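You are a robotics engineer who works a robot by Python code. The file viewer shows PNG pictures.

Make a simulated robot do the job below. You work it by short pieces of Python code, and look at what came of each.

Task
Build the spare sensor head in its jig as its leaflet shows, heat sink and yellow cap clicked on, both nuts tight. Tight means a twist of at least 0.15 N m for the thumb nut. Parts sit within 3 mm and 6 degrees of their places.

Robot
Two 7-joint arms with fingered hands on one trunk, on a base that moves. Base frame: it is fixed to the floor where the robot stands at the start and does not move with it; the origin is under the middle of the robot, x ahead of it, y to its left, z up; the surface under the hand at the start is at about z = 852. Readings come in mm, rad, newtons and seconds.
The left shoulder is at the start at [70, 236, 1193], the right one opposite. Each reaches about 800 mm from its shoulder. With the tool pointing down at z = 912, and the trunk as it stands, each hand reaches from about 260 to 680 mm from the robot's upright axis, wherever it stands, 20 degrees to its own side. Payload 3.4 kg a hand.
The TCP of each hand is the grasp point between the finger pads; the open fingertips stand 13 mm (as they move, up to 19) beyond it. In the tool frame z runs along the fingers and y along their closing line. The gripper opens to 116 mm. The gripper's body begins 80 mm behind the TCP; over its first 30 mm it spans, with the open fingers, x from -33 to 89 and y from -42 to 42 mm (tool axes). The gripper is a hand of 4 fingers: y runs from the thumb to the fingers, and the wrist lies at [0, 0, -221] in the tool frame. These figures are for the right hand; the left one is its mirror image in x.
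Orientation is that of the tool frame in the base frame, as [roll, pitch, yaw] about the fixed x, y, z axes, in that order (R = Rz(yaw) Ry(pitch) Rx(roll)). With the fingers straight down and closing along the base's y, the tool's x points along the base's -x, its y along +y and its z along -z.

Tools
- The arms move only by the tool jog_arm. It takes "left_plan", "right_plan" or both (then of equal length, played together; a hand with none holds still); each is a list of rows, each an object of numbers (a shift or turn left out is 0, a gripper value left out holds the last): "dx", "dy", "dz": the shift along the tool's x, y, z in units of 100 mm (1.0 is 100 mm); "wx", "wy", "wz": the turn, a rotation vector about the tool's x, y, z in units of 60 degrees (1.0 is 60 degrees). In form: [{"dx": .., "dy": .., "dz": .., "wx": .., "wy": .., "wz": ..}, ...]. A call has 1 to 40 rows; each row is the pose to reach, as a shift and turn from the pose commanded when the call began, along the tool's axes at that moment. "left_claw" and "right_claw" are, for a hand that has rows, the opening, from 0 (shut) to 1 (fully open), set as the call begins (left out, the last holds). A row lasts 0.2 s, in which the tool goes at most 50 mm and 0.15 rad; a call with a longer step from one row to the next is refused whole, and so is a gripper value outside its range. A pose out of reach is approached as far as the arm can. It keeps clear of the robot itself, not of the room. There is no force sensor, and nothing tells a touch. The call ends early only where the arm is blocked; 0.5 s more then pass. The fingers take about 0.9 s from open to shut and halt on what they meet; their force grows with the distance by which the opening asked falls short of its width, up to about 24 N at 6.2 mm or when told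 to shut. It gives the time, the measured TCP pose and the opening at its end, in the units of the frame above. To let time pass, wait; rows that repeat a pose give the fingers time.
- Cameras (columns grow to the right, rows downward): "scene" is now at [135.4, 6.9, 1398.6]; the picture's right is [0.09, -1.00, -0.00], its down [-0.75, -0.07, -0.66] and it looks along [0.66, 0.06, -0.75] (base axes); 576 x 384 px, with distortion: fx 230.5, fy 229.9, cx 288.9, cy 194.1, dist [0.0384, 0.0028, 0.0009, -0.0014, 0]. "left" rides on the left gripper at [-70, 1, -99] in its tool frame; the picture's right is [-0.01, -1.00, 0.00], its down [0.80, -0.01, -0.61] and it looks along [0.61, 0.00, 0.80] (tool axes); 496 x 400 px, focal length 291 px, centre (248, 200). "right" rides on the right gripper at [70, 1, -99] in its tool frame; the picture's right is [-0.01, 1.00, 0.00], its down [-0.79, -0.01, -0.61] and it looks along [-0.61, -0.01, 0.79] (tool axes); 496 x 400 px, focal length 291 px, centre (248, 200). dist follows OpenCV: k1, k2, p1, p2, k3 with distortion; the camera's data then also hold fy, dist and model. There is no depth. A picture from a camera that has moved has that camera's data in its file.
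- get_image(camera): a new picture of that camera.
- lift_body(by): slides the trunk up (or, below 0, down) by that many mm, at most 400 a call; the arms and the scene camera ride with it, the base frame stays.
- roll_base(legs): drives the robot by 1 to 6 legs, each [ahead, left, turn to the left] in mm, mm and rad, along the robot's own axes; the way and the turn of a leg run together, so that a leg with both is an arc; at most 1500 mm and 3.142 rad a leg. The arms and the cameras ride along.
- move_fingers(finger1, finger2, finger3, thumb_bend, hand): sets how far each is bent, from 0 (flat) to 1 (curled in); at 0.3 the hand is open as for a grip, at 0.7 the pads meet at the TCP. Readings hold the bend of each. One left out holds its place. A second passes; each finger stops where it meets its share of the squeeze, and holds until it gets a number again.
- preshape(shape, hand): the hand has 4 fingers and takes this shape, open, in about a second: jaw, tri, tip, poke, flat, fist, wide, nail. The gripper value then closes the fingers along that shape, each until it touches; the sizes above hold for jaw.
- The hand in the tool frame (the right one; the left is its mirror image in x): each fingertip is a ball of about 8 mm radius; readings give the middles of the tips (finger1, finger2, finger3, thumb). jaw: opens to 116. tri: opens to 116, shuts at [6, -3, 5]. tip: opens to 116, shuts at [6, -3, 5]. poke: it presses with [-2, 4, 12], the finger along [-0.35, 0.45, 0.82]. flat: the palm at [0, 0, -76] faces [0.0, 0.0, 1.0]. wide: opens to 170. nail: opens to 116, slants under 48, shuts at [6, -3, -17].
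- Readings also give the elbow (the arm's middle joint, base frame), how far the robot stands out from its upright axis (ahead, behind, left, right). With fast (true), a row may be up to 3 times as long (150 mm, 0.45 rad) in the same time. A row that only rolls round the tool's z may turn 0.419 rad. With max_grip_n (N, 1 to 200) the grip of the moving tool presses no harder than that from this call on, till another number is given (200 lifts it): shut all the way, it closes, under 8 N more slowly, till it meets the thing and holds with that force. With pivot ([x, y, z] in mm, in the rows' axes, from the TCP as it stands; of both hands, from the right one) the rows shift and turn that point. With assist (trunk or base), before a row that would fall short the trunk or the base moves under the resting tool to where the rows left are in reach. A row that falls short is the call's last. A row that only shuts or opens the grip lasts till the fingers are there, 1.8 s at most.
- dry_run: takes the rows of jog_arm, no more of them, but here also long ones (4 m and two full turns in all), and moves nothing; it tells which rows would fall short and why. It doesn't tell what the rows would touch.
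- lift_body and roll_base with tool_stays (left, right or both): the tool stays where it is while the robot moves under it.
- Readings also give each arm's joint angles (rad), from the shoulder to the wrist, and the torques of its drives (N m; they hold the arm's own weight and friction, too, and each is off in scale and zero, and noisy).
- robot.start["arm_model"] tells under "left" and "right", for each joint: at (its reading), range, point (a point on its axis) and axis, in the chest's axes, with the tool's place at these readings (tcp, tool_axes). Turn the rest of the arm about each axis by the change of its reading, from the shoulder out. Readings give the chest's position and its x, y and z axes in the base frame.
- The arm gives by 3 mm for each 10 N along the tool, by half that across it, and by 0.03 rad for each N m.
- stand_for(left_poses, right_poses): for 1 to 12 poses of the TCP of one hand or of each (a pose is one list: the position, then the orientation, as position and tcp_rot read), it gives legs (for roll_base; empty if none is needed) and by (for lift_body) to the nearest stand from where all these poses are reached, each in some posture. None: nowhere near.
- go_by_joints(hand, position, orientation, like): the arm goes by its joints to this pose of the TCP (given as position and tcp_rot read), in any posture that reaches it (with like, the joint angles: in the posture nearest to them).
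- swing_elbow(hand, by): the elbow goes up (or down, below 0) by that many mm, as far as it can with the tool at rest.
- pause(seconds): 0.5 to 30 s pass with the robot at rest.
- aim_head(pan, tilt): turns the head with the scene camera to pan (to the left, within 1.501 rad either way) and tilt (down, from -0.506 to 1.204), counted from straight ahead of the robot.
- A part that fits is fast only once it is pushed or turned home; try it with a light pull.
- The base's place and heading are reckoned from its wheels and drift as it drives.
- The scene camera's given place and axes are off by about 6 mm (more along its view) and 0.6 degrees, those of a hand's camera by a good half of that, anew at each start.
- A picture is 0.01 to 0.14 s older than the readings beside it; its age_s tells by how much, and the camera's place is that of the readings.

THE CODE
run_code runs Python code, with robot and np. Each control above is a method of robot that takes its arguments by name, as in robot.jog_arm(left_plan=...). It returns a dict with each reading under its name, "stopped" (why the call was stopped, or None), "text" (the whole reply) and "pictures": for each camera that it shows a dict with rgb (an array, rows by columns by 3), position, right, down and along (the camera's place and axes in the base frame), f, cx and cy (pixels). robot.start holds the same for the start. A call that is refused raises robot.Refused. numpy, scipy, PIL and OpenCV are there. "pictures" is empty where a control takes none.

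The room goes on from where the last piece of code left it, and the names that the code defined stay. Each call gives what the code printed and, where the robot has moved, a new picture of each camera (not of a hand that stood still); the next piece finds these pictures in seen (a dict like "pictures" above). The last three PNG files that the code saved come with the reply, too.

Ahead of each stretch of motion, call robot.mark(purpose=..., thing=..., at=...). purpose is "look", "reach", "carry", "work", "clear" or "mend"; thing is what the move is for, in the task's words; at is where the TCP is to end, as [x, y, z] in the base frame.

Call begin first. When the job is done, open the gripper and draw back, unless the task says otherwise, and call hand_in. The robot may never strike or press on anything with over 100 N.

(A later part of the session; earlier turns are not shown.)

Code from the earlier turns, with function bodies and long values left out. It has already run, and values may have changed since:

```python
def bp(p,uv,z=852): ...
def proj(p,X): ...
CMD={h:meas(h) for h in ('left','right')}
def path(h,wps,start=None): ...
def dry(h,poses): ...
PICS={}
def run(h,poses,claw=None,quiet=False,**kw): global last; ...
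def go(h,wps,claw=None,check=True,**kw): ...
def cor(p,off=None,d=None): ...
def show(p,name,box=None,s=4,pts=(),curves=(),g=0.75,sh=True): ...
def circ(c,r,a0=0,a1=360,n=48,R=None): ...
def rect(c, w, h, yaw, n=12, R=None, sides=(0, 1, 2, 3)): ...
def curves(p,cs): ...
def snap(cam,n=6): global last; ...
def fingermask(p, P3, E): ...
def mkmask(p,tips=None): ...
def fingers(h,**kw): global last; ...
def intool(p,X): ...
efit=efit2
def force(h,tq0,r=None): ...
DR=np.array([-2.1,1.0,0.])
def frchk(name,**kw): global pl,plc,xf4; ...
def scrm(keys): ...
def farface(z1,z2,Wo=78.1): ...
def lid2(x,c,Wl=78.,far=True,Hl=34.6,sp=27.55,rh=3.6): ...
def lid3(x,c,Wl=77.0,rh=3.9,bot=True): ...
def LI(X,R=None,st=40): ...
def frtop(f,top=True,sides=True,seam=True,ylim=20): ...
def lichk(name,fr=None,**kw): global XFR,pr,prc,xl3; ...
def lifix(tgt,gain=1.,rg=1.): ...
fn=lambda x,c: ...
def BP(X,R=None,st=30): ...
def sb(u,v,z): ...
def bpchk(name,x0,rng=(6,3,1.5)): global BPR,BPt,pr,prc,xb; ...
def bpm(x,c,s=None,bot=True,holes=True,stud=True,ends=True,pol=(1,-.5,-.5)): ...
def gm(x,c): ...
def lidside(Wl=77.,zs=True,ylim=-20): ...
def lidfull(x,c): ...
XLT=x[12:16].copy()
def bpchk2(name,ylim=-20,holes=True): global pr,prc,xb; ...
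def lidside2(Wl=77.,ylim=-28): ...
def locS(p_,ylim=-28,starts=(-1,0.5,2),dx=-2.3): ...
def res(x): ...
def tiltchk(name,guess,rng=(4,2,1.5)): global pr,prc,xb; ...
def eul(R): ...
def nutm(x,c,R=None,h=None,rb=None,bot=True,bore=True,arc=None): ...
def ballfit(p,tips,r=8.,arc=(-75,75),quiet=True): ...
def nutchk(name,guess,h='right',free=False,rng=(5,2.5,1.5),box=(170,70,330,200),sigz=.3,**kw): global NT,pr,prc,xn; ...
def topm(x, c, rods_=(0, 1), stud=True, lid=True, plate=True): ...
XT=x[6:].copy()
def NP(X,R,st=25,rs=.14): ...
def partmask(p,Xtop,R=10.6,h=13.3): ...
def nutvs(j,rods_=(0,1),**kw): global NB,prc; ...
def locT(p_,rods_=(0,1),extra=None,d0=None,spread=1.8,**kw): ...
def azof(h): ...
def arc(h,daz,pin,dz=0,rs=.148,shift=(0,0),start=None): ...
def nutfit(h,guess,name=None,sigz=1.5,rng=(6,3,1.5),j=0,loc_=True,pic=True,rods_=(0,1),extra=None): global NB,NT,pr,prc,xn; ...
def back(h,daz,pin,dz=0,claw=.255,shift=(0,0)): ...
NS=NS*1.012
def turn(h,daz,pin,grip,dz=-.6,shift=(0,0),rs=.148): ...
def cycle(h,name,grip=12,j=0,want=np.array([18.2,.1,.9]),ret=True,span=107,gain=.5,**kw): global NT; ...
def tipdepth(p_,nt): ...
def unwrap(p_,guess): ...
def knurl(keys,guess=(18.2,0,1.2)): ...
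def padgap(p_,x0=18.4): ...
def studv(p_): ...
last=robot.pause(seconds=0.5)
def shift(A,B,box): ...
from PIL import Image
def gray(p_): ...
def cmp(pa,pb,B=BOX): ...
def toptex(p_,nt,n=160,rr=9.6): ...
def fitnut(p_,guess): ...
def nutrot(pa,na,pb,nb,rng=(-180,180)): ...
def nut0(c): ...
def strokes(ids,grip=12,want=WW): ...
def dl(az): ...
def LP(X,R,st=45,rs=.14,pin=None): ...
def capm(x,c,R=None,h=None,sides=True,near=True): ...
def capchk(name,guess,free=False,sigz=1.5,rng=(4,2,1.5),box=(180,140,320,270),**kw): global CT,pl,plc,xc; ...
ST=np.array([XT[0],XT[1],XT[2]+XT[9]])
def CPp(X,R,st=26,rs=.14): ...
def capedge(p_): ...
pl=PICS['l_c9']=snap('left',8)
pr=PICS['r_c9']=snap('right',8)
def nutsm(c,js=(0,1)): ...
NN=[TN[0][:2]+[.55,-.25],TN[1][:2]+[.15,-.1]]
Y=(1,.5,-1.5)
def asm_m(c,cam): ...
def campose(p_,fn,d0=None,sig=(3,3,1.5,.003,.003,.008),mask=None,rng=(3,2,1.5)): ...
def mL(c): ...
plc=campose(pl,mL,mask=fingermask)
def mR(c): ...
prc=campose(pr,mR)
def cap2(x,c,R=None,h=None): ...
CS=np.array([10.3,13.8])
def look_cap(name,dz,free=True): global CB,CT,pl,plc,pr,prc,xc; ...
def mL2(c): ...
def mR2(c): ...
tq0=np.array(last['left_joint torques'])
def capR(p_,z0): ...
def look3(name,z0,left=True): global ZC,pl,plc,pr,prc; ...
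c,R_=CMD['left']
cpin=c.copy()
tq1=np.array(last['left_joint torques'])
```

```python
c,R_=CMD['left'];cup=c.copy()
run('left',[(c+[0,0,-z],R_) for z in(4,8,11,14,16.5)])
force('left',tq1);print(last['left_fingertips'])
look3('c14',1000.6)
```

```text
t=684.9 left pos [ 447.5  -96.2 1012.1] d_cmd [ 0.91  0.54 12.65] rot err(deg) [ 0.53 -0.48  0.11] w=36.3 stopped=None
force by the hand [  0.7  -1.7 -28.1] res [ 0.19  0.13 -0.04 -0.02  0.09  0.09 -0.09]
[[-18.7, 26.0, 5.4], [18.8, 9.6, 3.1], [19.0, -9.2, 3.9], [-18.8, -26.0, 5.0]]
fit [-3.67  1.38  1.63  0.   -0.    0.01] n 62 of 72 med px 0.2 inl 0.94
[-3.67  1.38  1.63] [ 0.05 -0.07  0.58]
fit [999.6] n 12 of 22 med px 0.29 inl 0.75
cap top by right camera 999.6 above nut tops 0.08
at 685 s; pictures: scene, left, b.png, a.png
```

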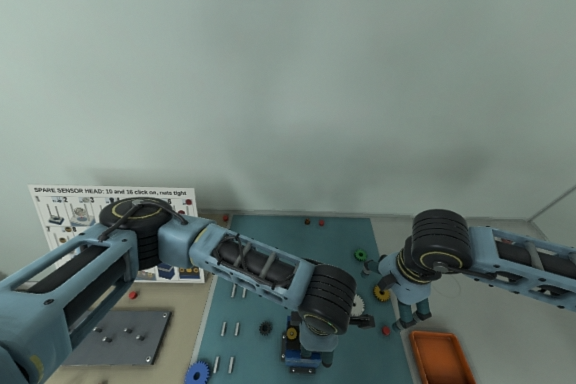

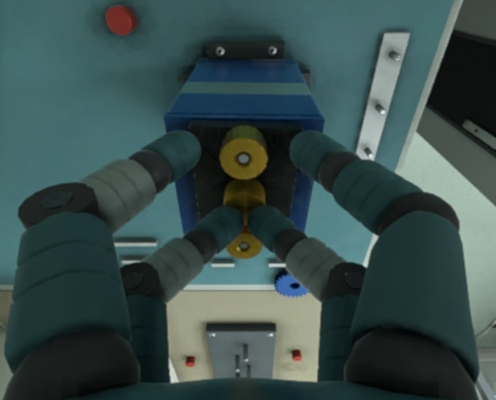

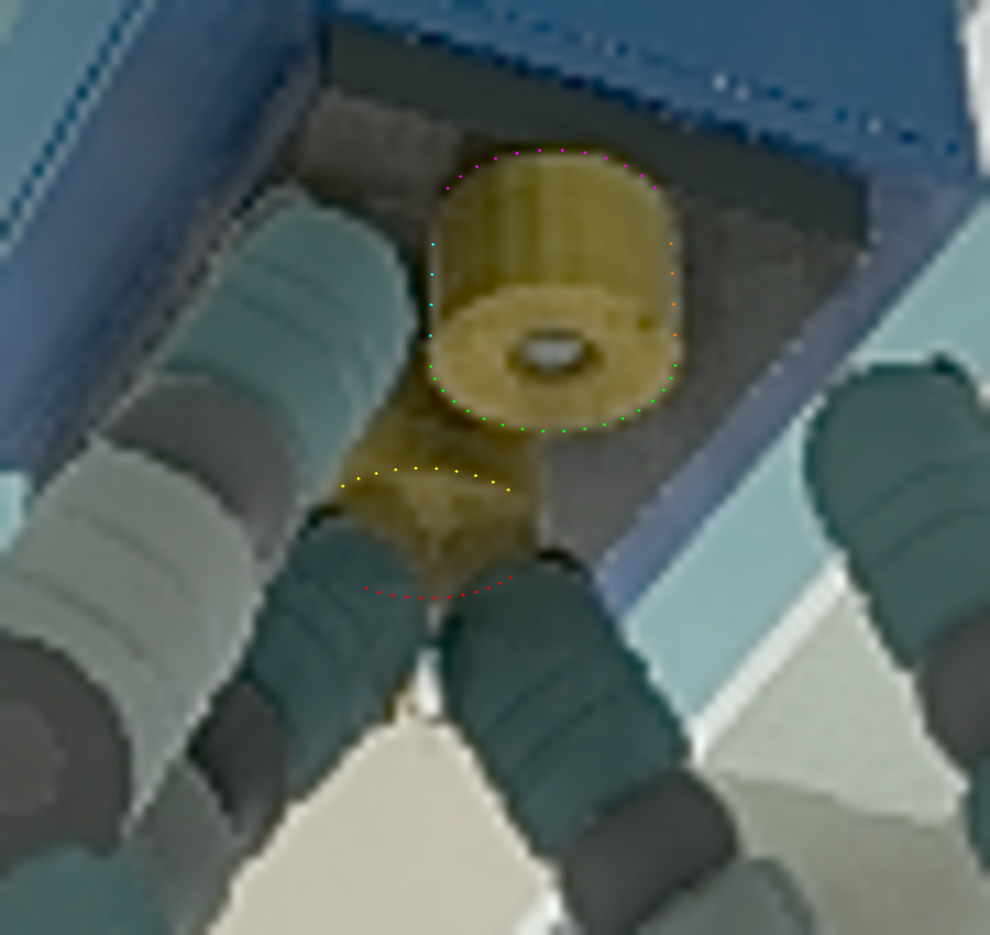

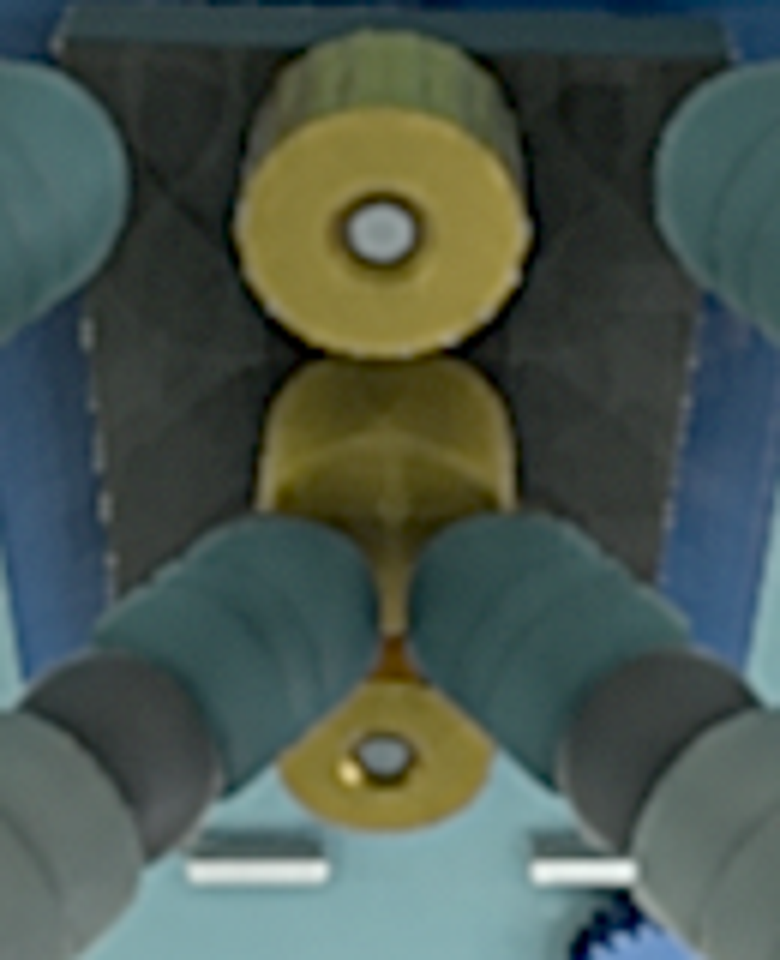

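```python
c,R_=CMD['left']
run('left',[(c+[0,0,z],R_) for z in(6,11,14)],quiet=True)
c,R_=CMD['left']
tg=np.array([c[0],c[1],cpin[2]+1.2])
run('left',[(c,R_),(c,R_),(c+[0,0,-4],R_),(c+[0,0,-9],R_),(tg,R_)],claw=0.30,max_grip_n=6)
look3('c15',999.8)
pl['delta']=np.r_[DR+[0,0,1.5],0,0,0];plc=campose(pl,mL2,mask=fingermask,rng=(4,2,1.5));print('cap top in tool',intool(pl,[ST[0],ST[1],ZC]))
```

```text
t=687.4 left pos [ 447.5  -96.3 1002. ] d_cmd [0.91 0.44 1.35] rot err(deg) [-0.34 -0.22  0.17] w=33.6 stopped=None
fit [-2.4   2.37  2.85  0.01 -0.    0.02] n 72 of 72 med px 0.2 inl 0.9
[-2.4   2.37  2.85] [ 0.32 -0.04  0.87]
fit [1000.52] n 22 of 22 med px 0.14 inl 0.95
cap top by right camera 1000.52 above nut tops 1.0
fit [-3.17  2.19  2.01  0.01  0.    0.02] n 52 of 107 med px 0.24 inl 0.77
[-3.17  2.19  2.01] [0.35 0.02 1.05]
cap top in tool [16.69  0.62  2.72]
at 687 s; pictures: scene, left, b.png, a.png
```

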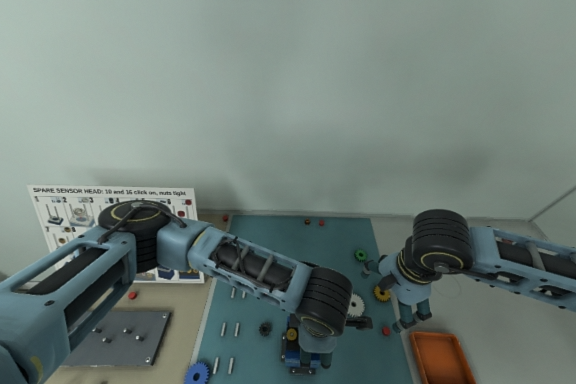

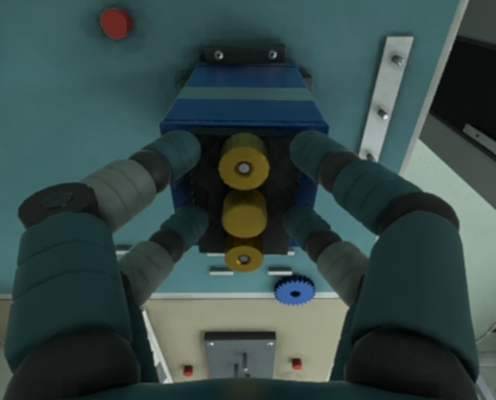

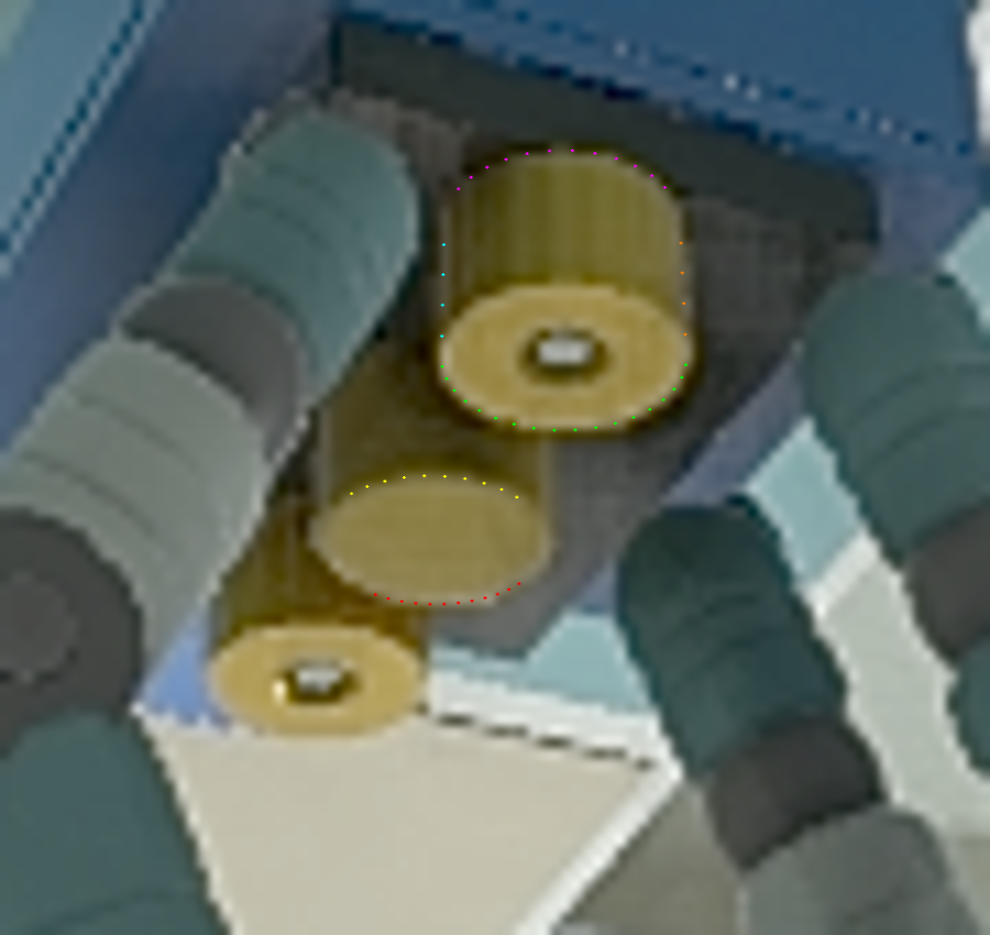

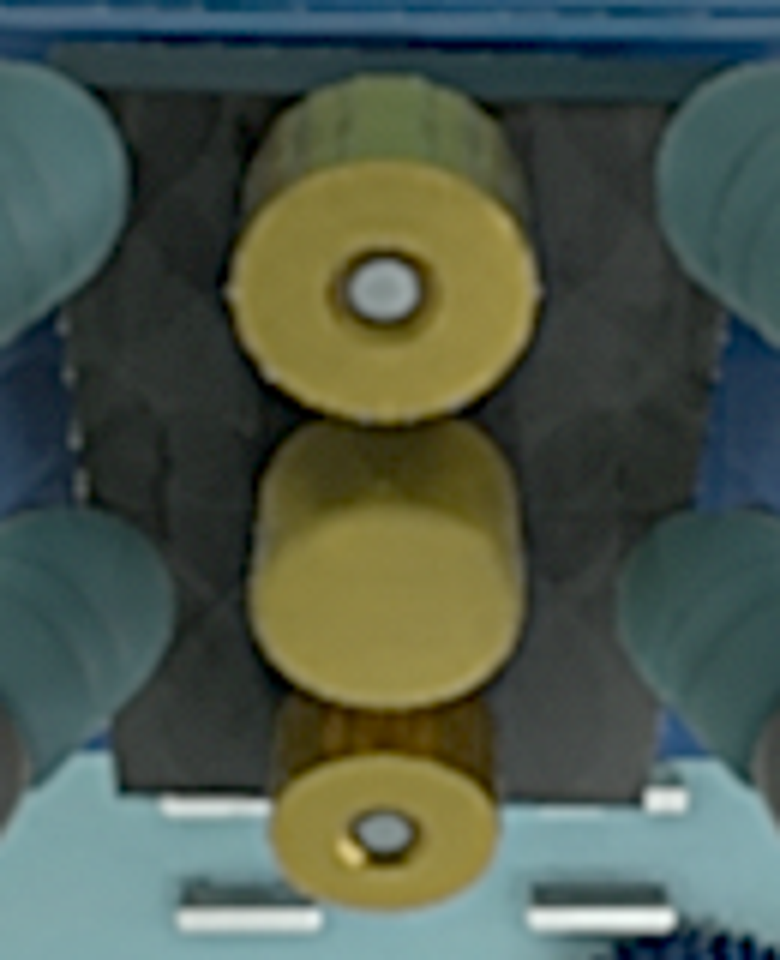

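```python
c,R_=CMD['left']
run('left',[(c+[0,-.9,1.2],R_)],quiet=True)
fingers('left',finger2=.7,finger3=.7)
tq2l=np.array(last['left_joint torques'])
T_=np.array(last['left_fingertips']);print('half gap',(T_[1,1]-T_[2,1])/2)
look3('c16',1000.5)
```

```text
t=689.1 left pos [ 449.5  -96.2 1002.9] d_cmd [2.91 1.44 1.05] rot err(deg) [-0.34 -0.22  0.17] w=36.3 stopped=None
[0.58, 0.62, 0.63, 0.59] [[-18.7, 26.0, 5.4], [18.6, 17.6, 6.6], [19.0, -17.4, 7.5], [-18.8, -26.0, 5.0]]
half gap 17.5
fit [-2.66  2.94  2.57  0.   -0.    0.02] n 72 of 72 med px 0.25 inl 0.88
[-2.66  2.94  2.57] [ 0.28 -0.04  0.88]
fit [1000.63] n 22 of 22 med px 0.08 inl 1.0
cap top by right camera 1000.63 above nut tops 1.11
at 689 s; pictures: scene, b.png, a.png
```

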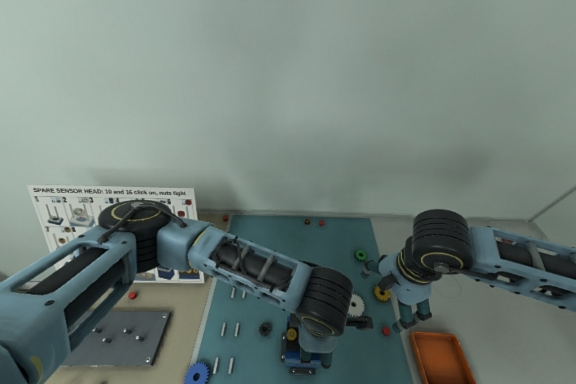

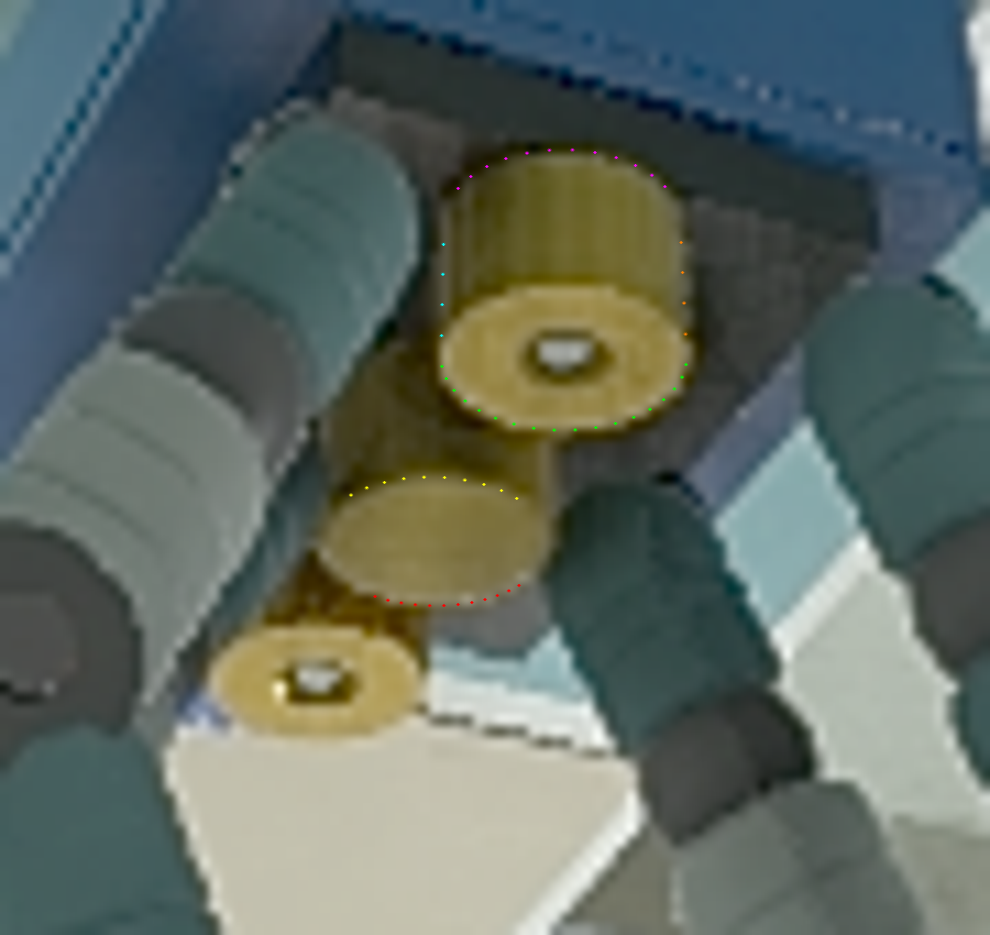

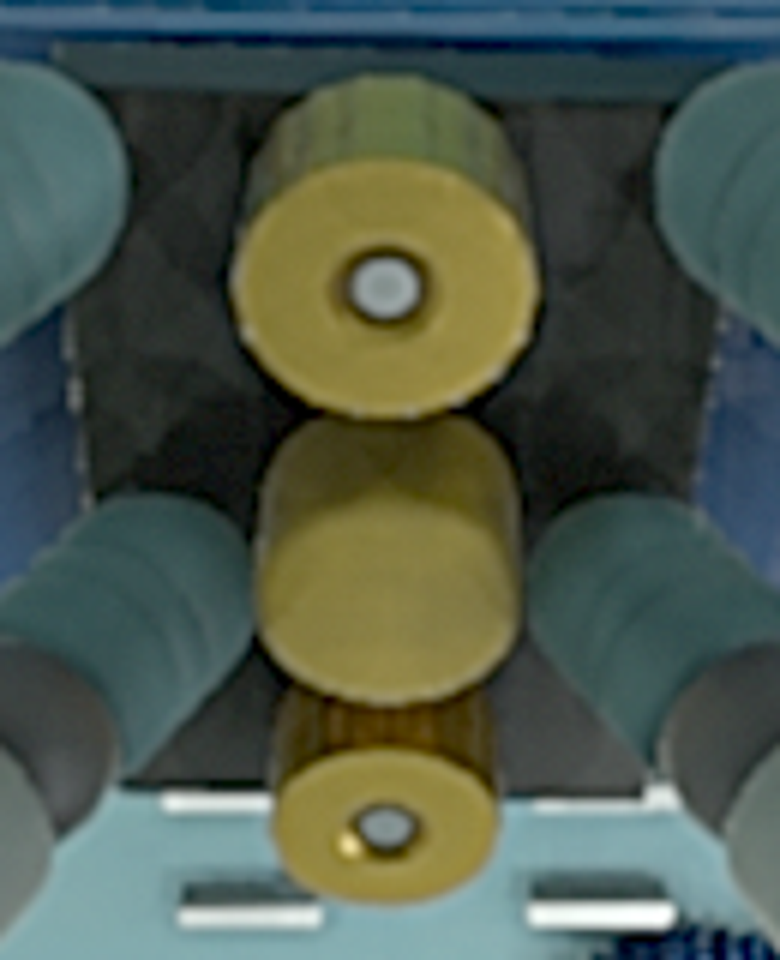

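```python
c,R_=CMD['left']
run('left',[(c,R_),(c+[0,0,1.5],R_),(c+[0,0,3],R_),(c+[0,0,4.2],R_)])
force('left',tq2l);print(last['left_fingertips'])
look3('c17',1001.)
```

```text
t=690.3 left pos [ 447.8  -97.3 1007.1] d_cmd [1.21 0.34 1.05] rot err(deg) [-0.34 -0.1   0.17] w=36.3 stopped=None
force by the hand [-0.5  0.1  3.2] res [ 0.05 -0.38 -0.12 -0.17 -0.02 -0.1   0.1 ]
[[-18.7, 26.0, 5.4], [19.0, 17.5, 6.8], [19.0, -16.1, 7.7], [-18.8, -26.0, 5.0]]
fit [-2.79  2.91  2.39  0.01 -0.    0.02] n 72 of 72 med px 0.2 inl 0.9
[-2.79  2.91  2.39] [ 0.3  -0.09  1.02]
fit [1000.57] n 22 of 22 med px 0.13 inl 0.91
cap top by right camera 1000.57 above nut tops 1.06
at 690 s; pictures: scene, left, b.png, a.png
```

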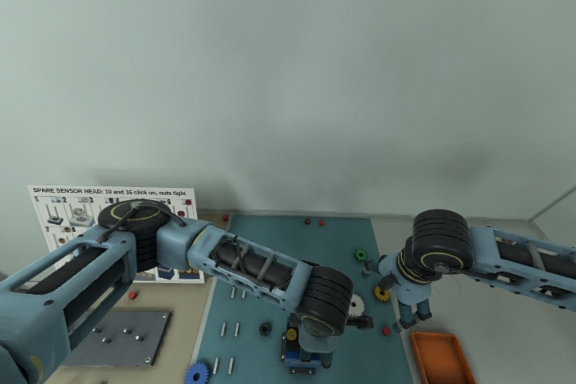

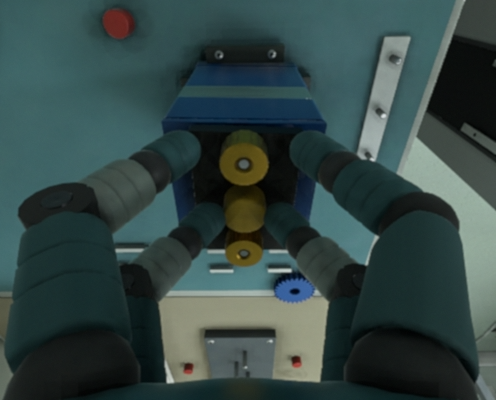

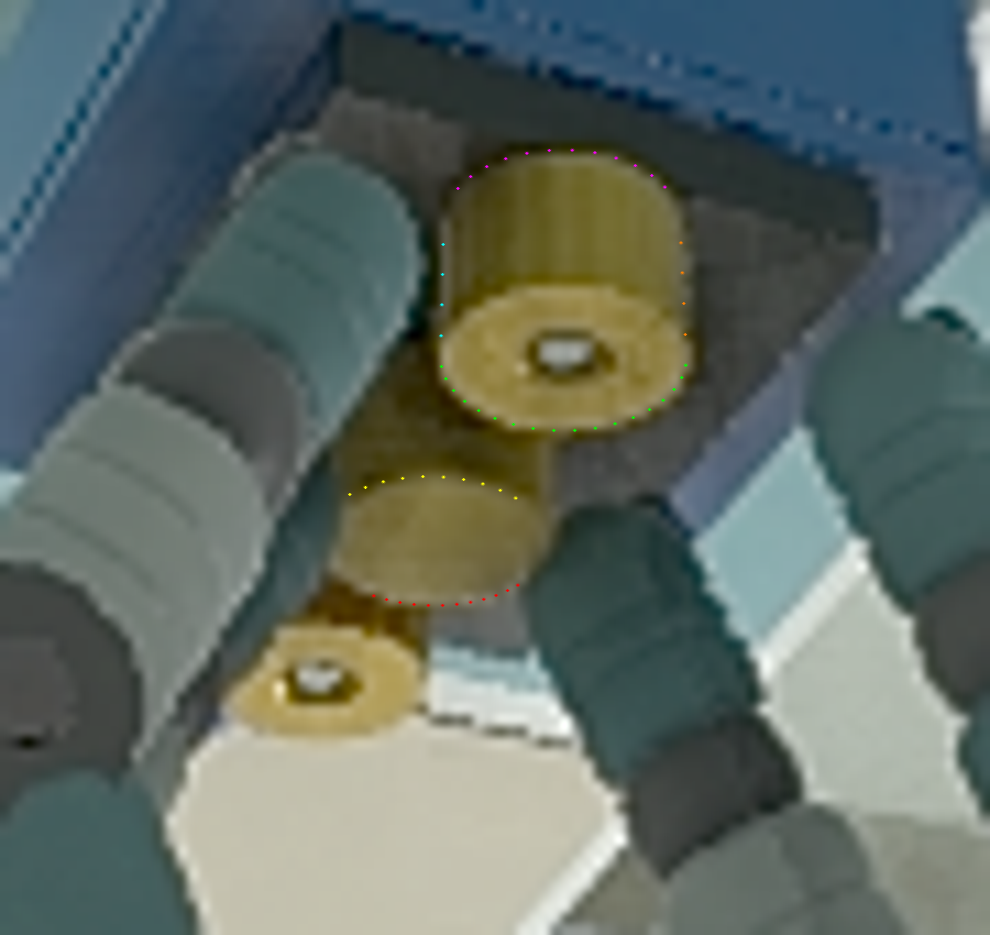

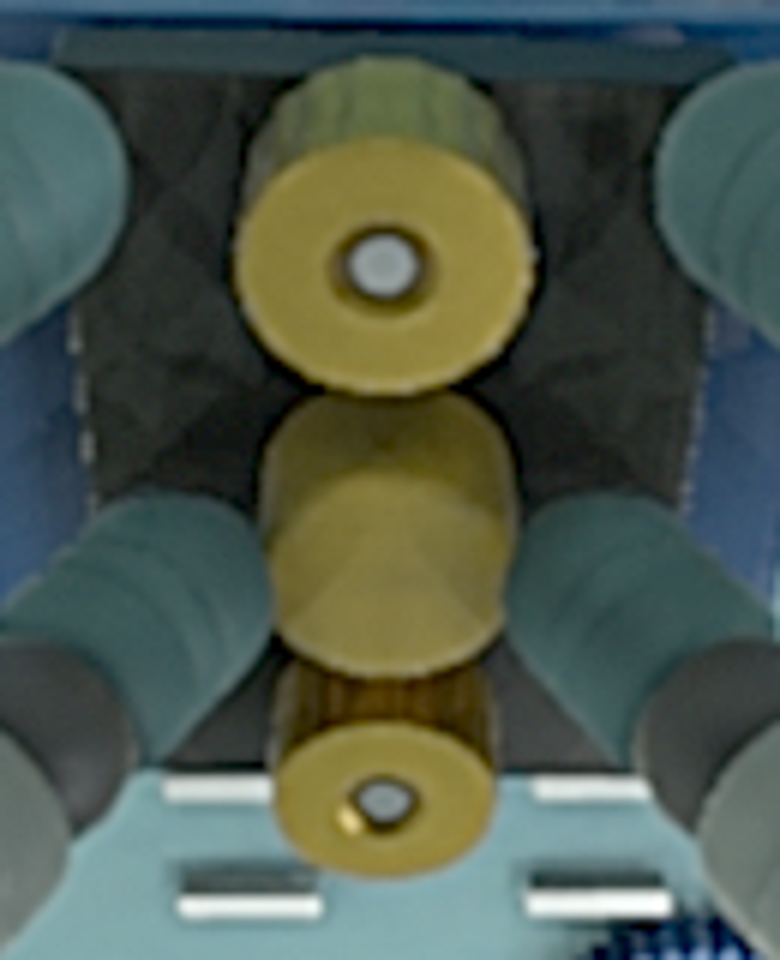

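```python
robot.mark(purpose='clear',thing='yellow cap',at=[470,70,1110])
c,R_=CMD['left']
ps=[(c+[0,0,1],R_)]+path('left',[(c+[0,0,26],R_,13),(c+[8,50,75],R_,40),(np.array([470,70,1110.]),R_,40)])
print(dry('left',ps).split('\n')[0])
run('left',ps,claw=0.8,max_grip_n=200)
qs=PICS['s_end']=snap('scene',10);pr=PICS['r_end']=snap('right',10);pl=PICS['l_end']=snap('left',8)
show(qs,'a.png',None,2)
a=show(qs,None,(262,300,346,384),9);b=show(pr,None,(185,165,311,340),5,g=.6)
H_=max(a.shape[0],b.shape[0]);pad=lambda i:np.pad(i,((0,H_-i.shape[0]),(0,0),(0,0)))
Image.fromarray(np.hstack([pad(a),pad(b[::-1,::-1])])).save('b.png')
im=PICS['s1']['rgb'];Image.fromarray(im).resize((1152,768),Image.LANCZOS).save('c.png')
```

```text
left hand would fall short: row 9 (row 9: joint 4 at its end (1 is at the shoulder); short by 21.0 mm and 0.0 rad; the last pose is in reach with the trunk moved by 50.0 mm; with assist the robot looks for a place from which the rows are in reach)
t=692.6 left pos [ 470.6   49.8 1106.3] d_cmd [  0.6 -20.2  -3.7] rot err(deg) [-0.34 -0.1   0.17] w=92.9 stopped=None
at 693 s; pictures: scene, left, a.png, b.png, c.png
```

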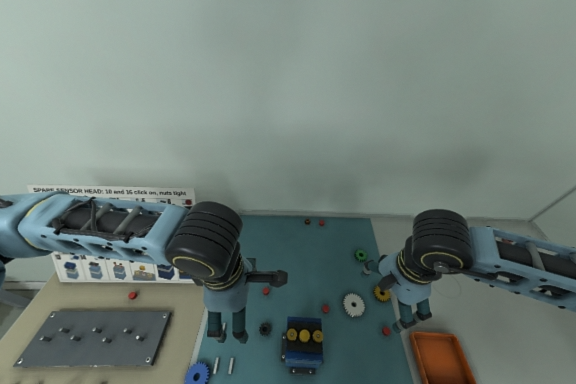

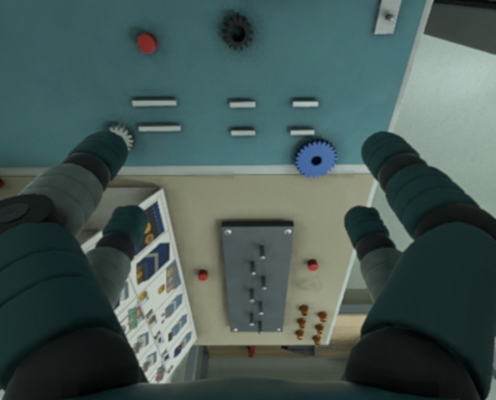

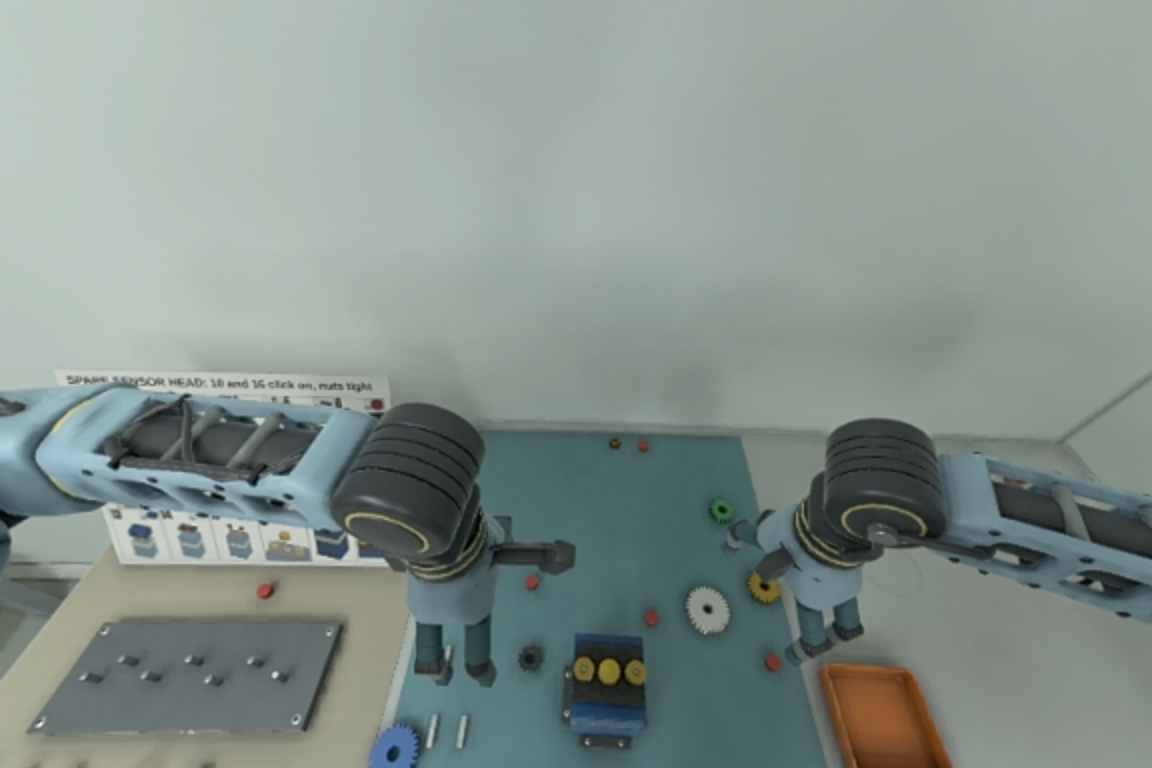

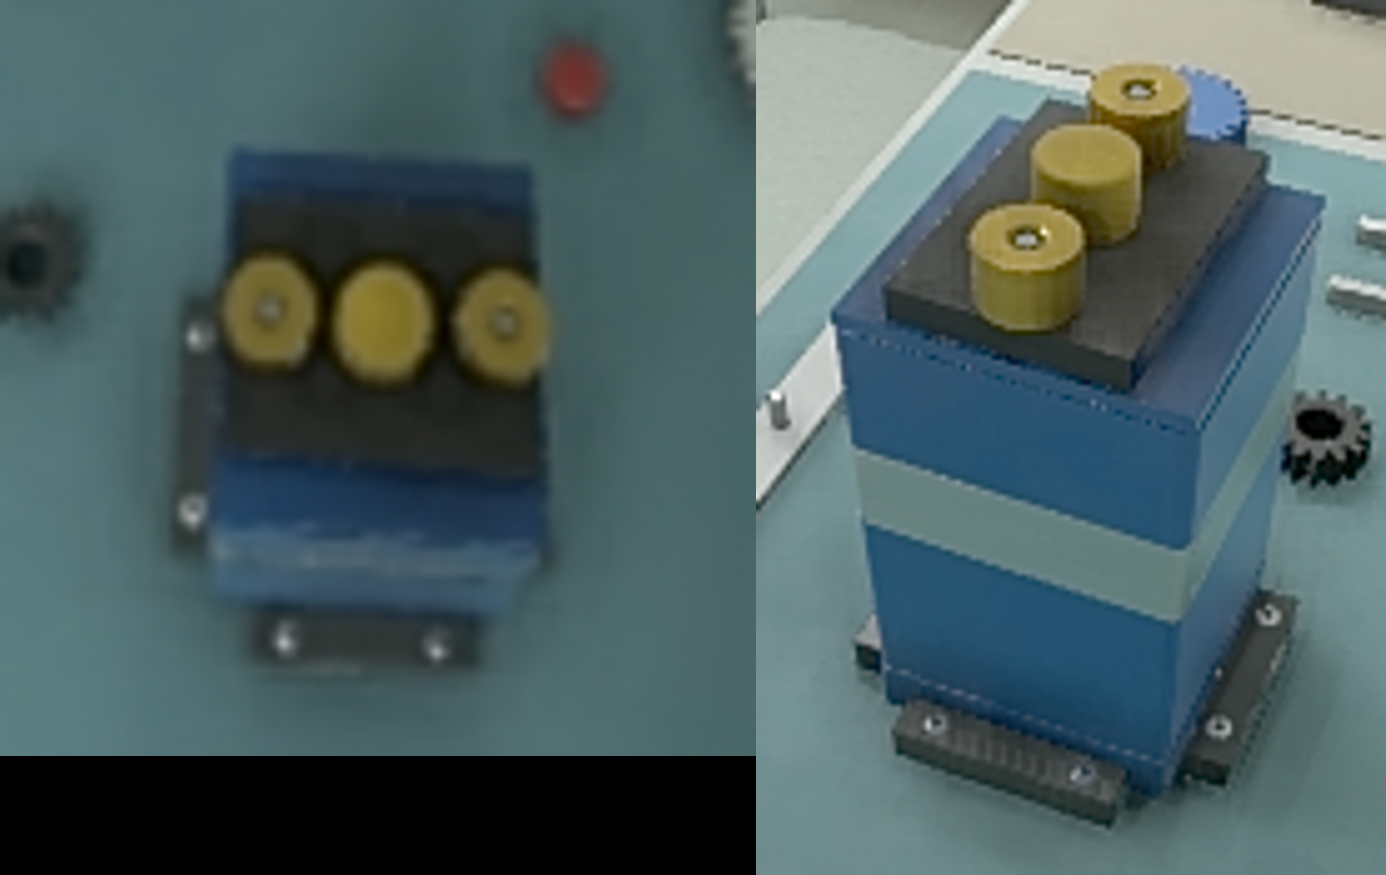

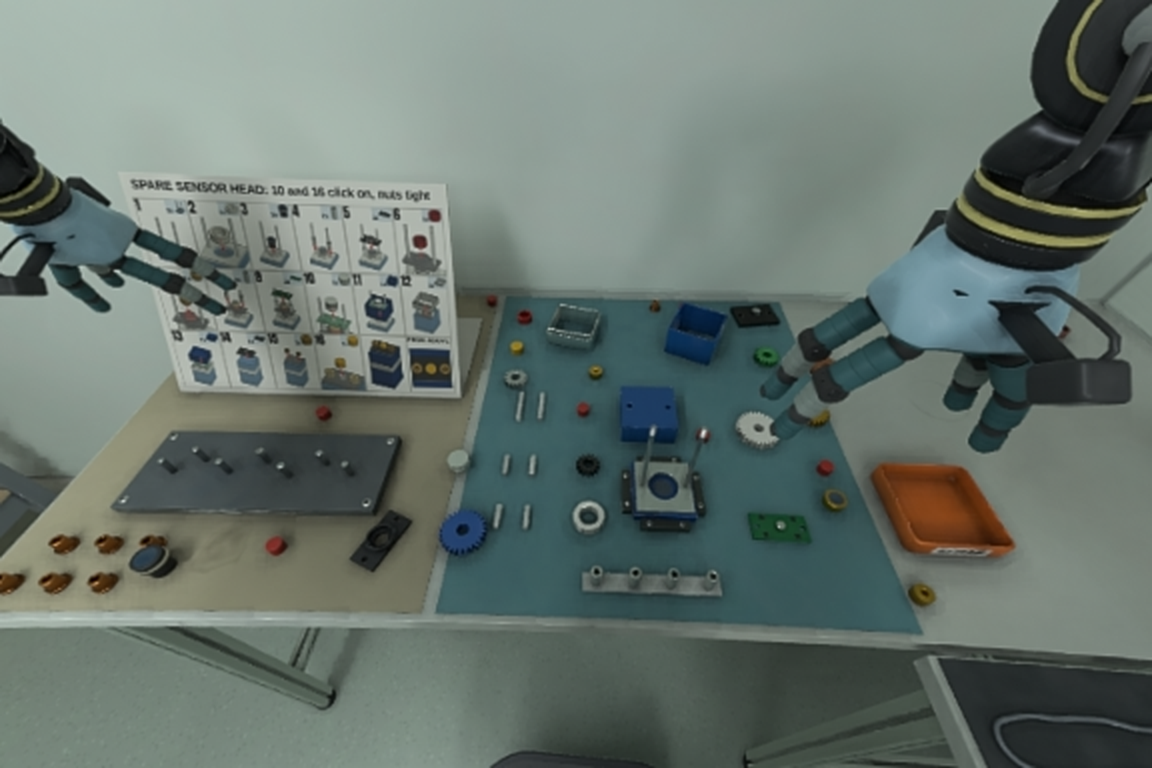

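```python
s1=cor(PICS['s1']);qs['delta']=np.r_[DR,0,0,0];se=cor(qs)
first=dict(blue_gear=(463,531),black_gear=(588,464),white_gear=(757,429),green_gear=(766,356),red1=(584,409),red2=(825,467),red3=(323,412),bush=(655,306),key1=(498,516),key2=(527,517),board_fl=(115,508),board_br=(398,437),tray=(878,467))
P={k:bp(s1,np.array(v)/2,862) for k,v in first.items()}
im=show(se,'a.png',(0,190,576,384),2,curves=[proj(se,circ(p,12,n=24)) for p in P.values()])
Image.fromarray(im).resize((1728,582),Image.LANCZOS).save('a.png')
pr['key']='R';mkmask(pr);pr['delta']=np.r_[-2.8,1.3,1.8,0,0,0]
prc=campose(pr,lambda c:mR(c)[:-1]+[(circ(np.r_[NN[0],XT[2]+NS[1]],NS[0],70,160,10),Y)])
print(capR(pr,1000.5)[0])
B=[k for z in(852.6,XLT[2]) for k in rect([444.8,-77.9,z],77,77,2.4,10)]
show(prc,'b.png',(185,165,311,340),5,g=.6,curves=curves(prc,[(k,0) for k in B]))
print(last['left_grip_width'],last['right_grip_width'],last['left_position'],last['right_position'])
```

```text
fit [-2.15  1.5   3.44  0.   -0.    0.02] n 113 of 132 med px 0.1 inl 0.94
[-2.15  1.5   3.44] [ 0.19 -0.03  1.26]
fit [1000.49] n 22 of 22 med px 0.15 inl 1.0
1000.4910178723806
92.9 92.1 [470.6, 49.8, 1106.3] [521.7, -246.6, 1055.8]
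at 693 s; pictures: a.png, b.png
```

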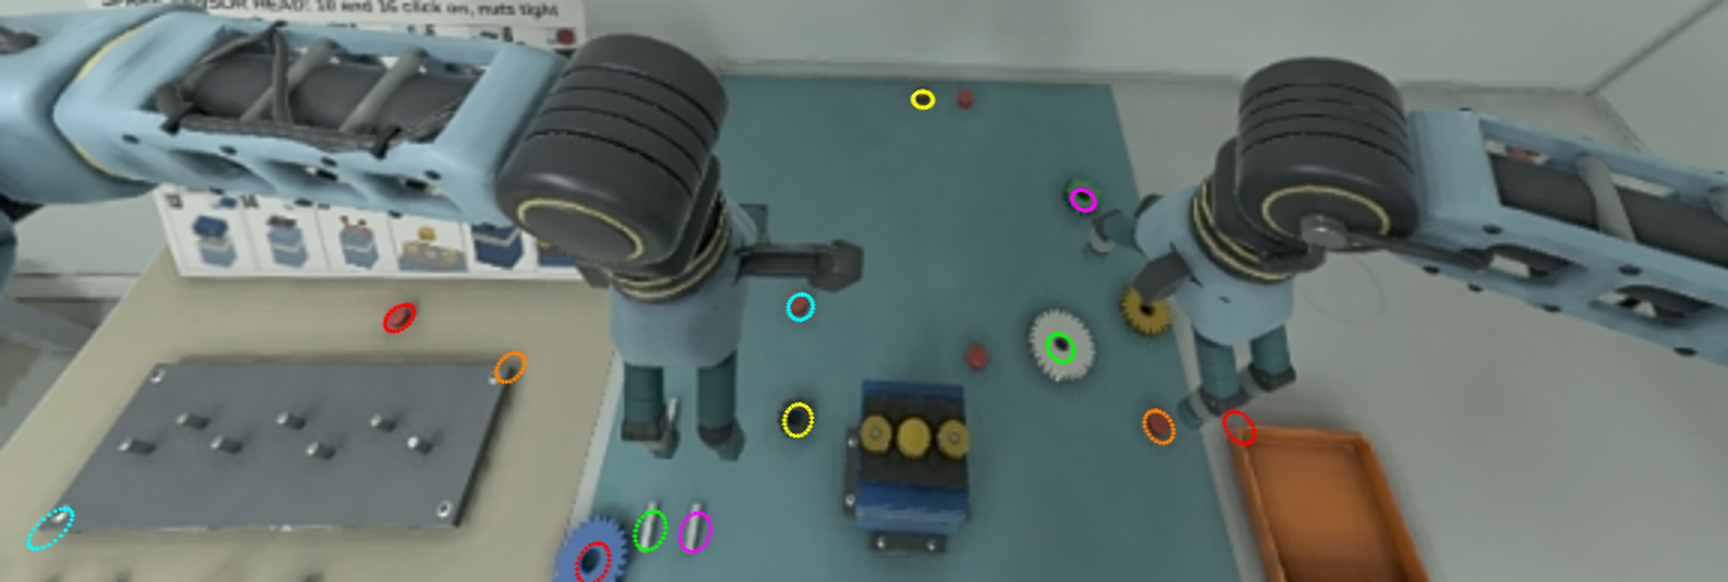

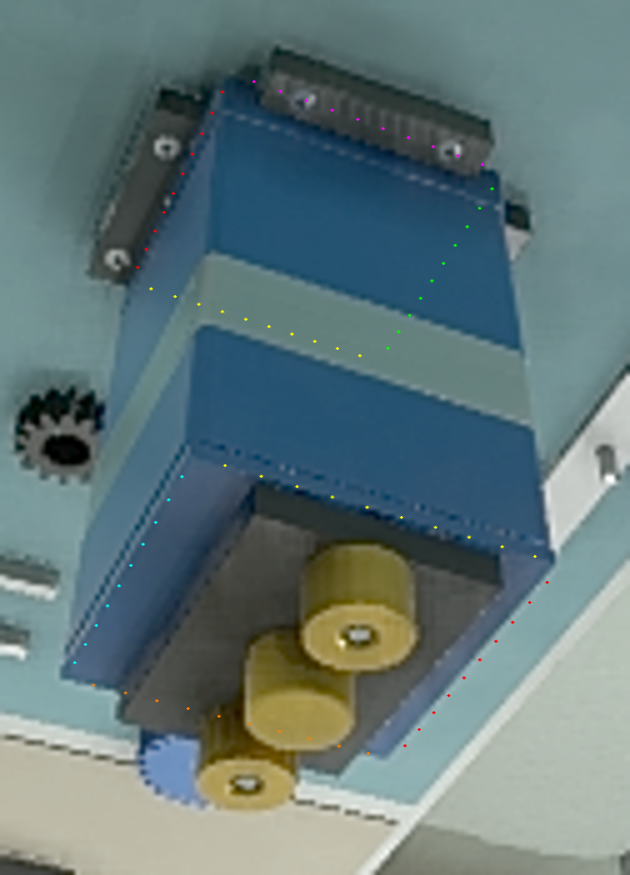

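Request:
hand_in()

```text
Handed in.
```

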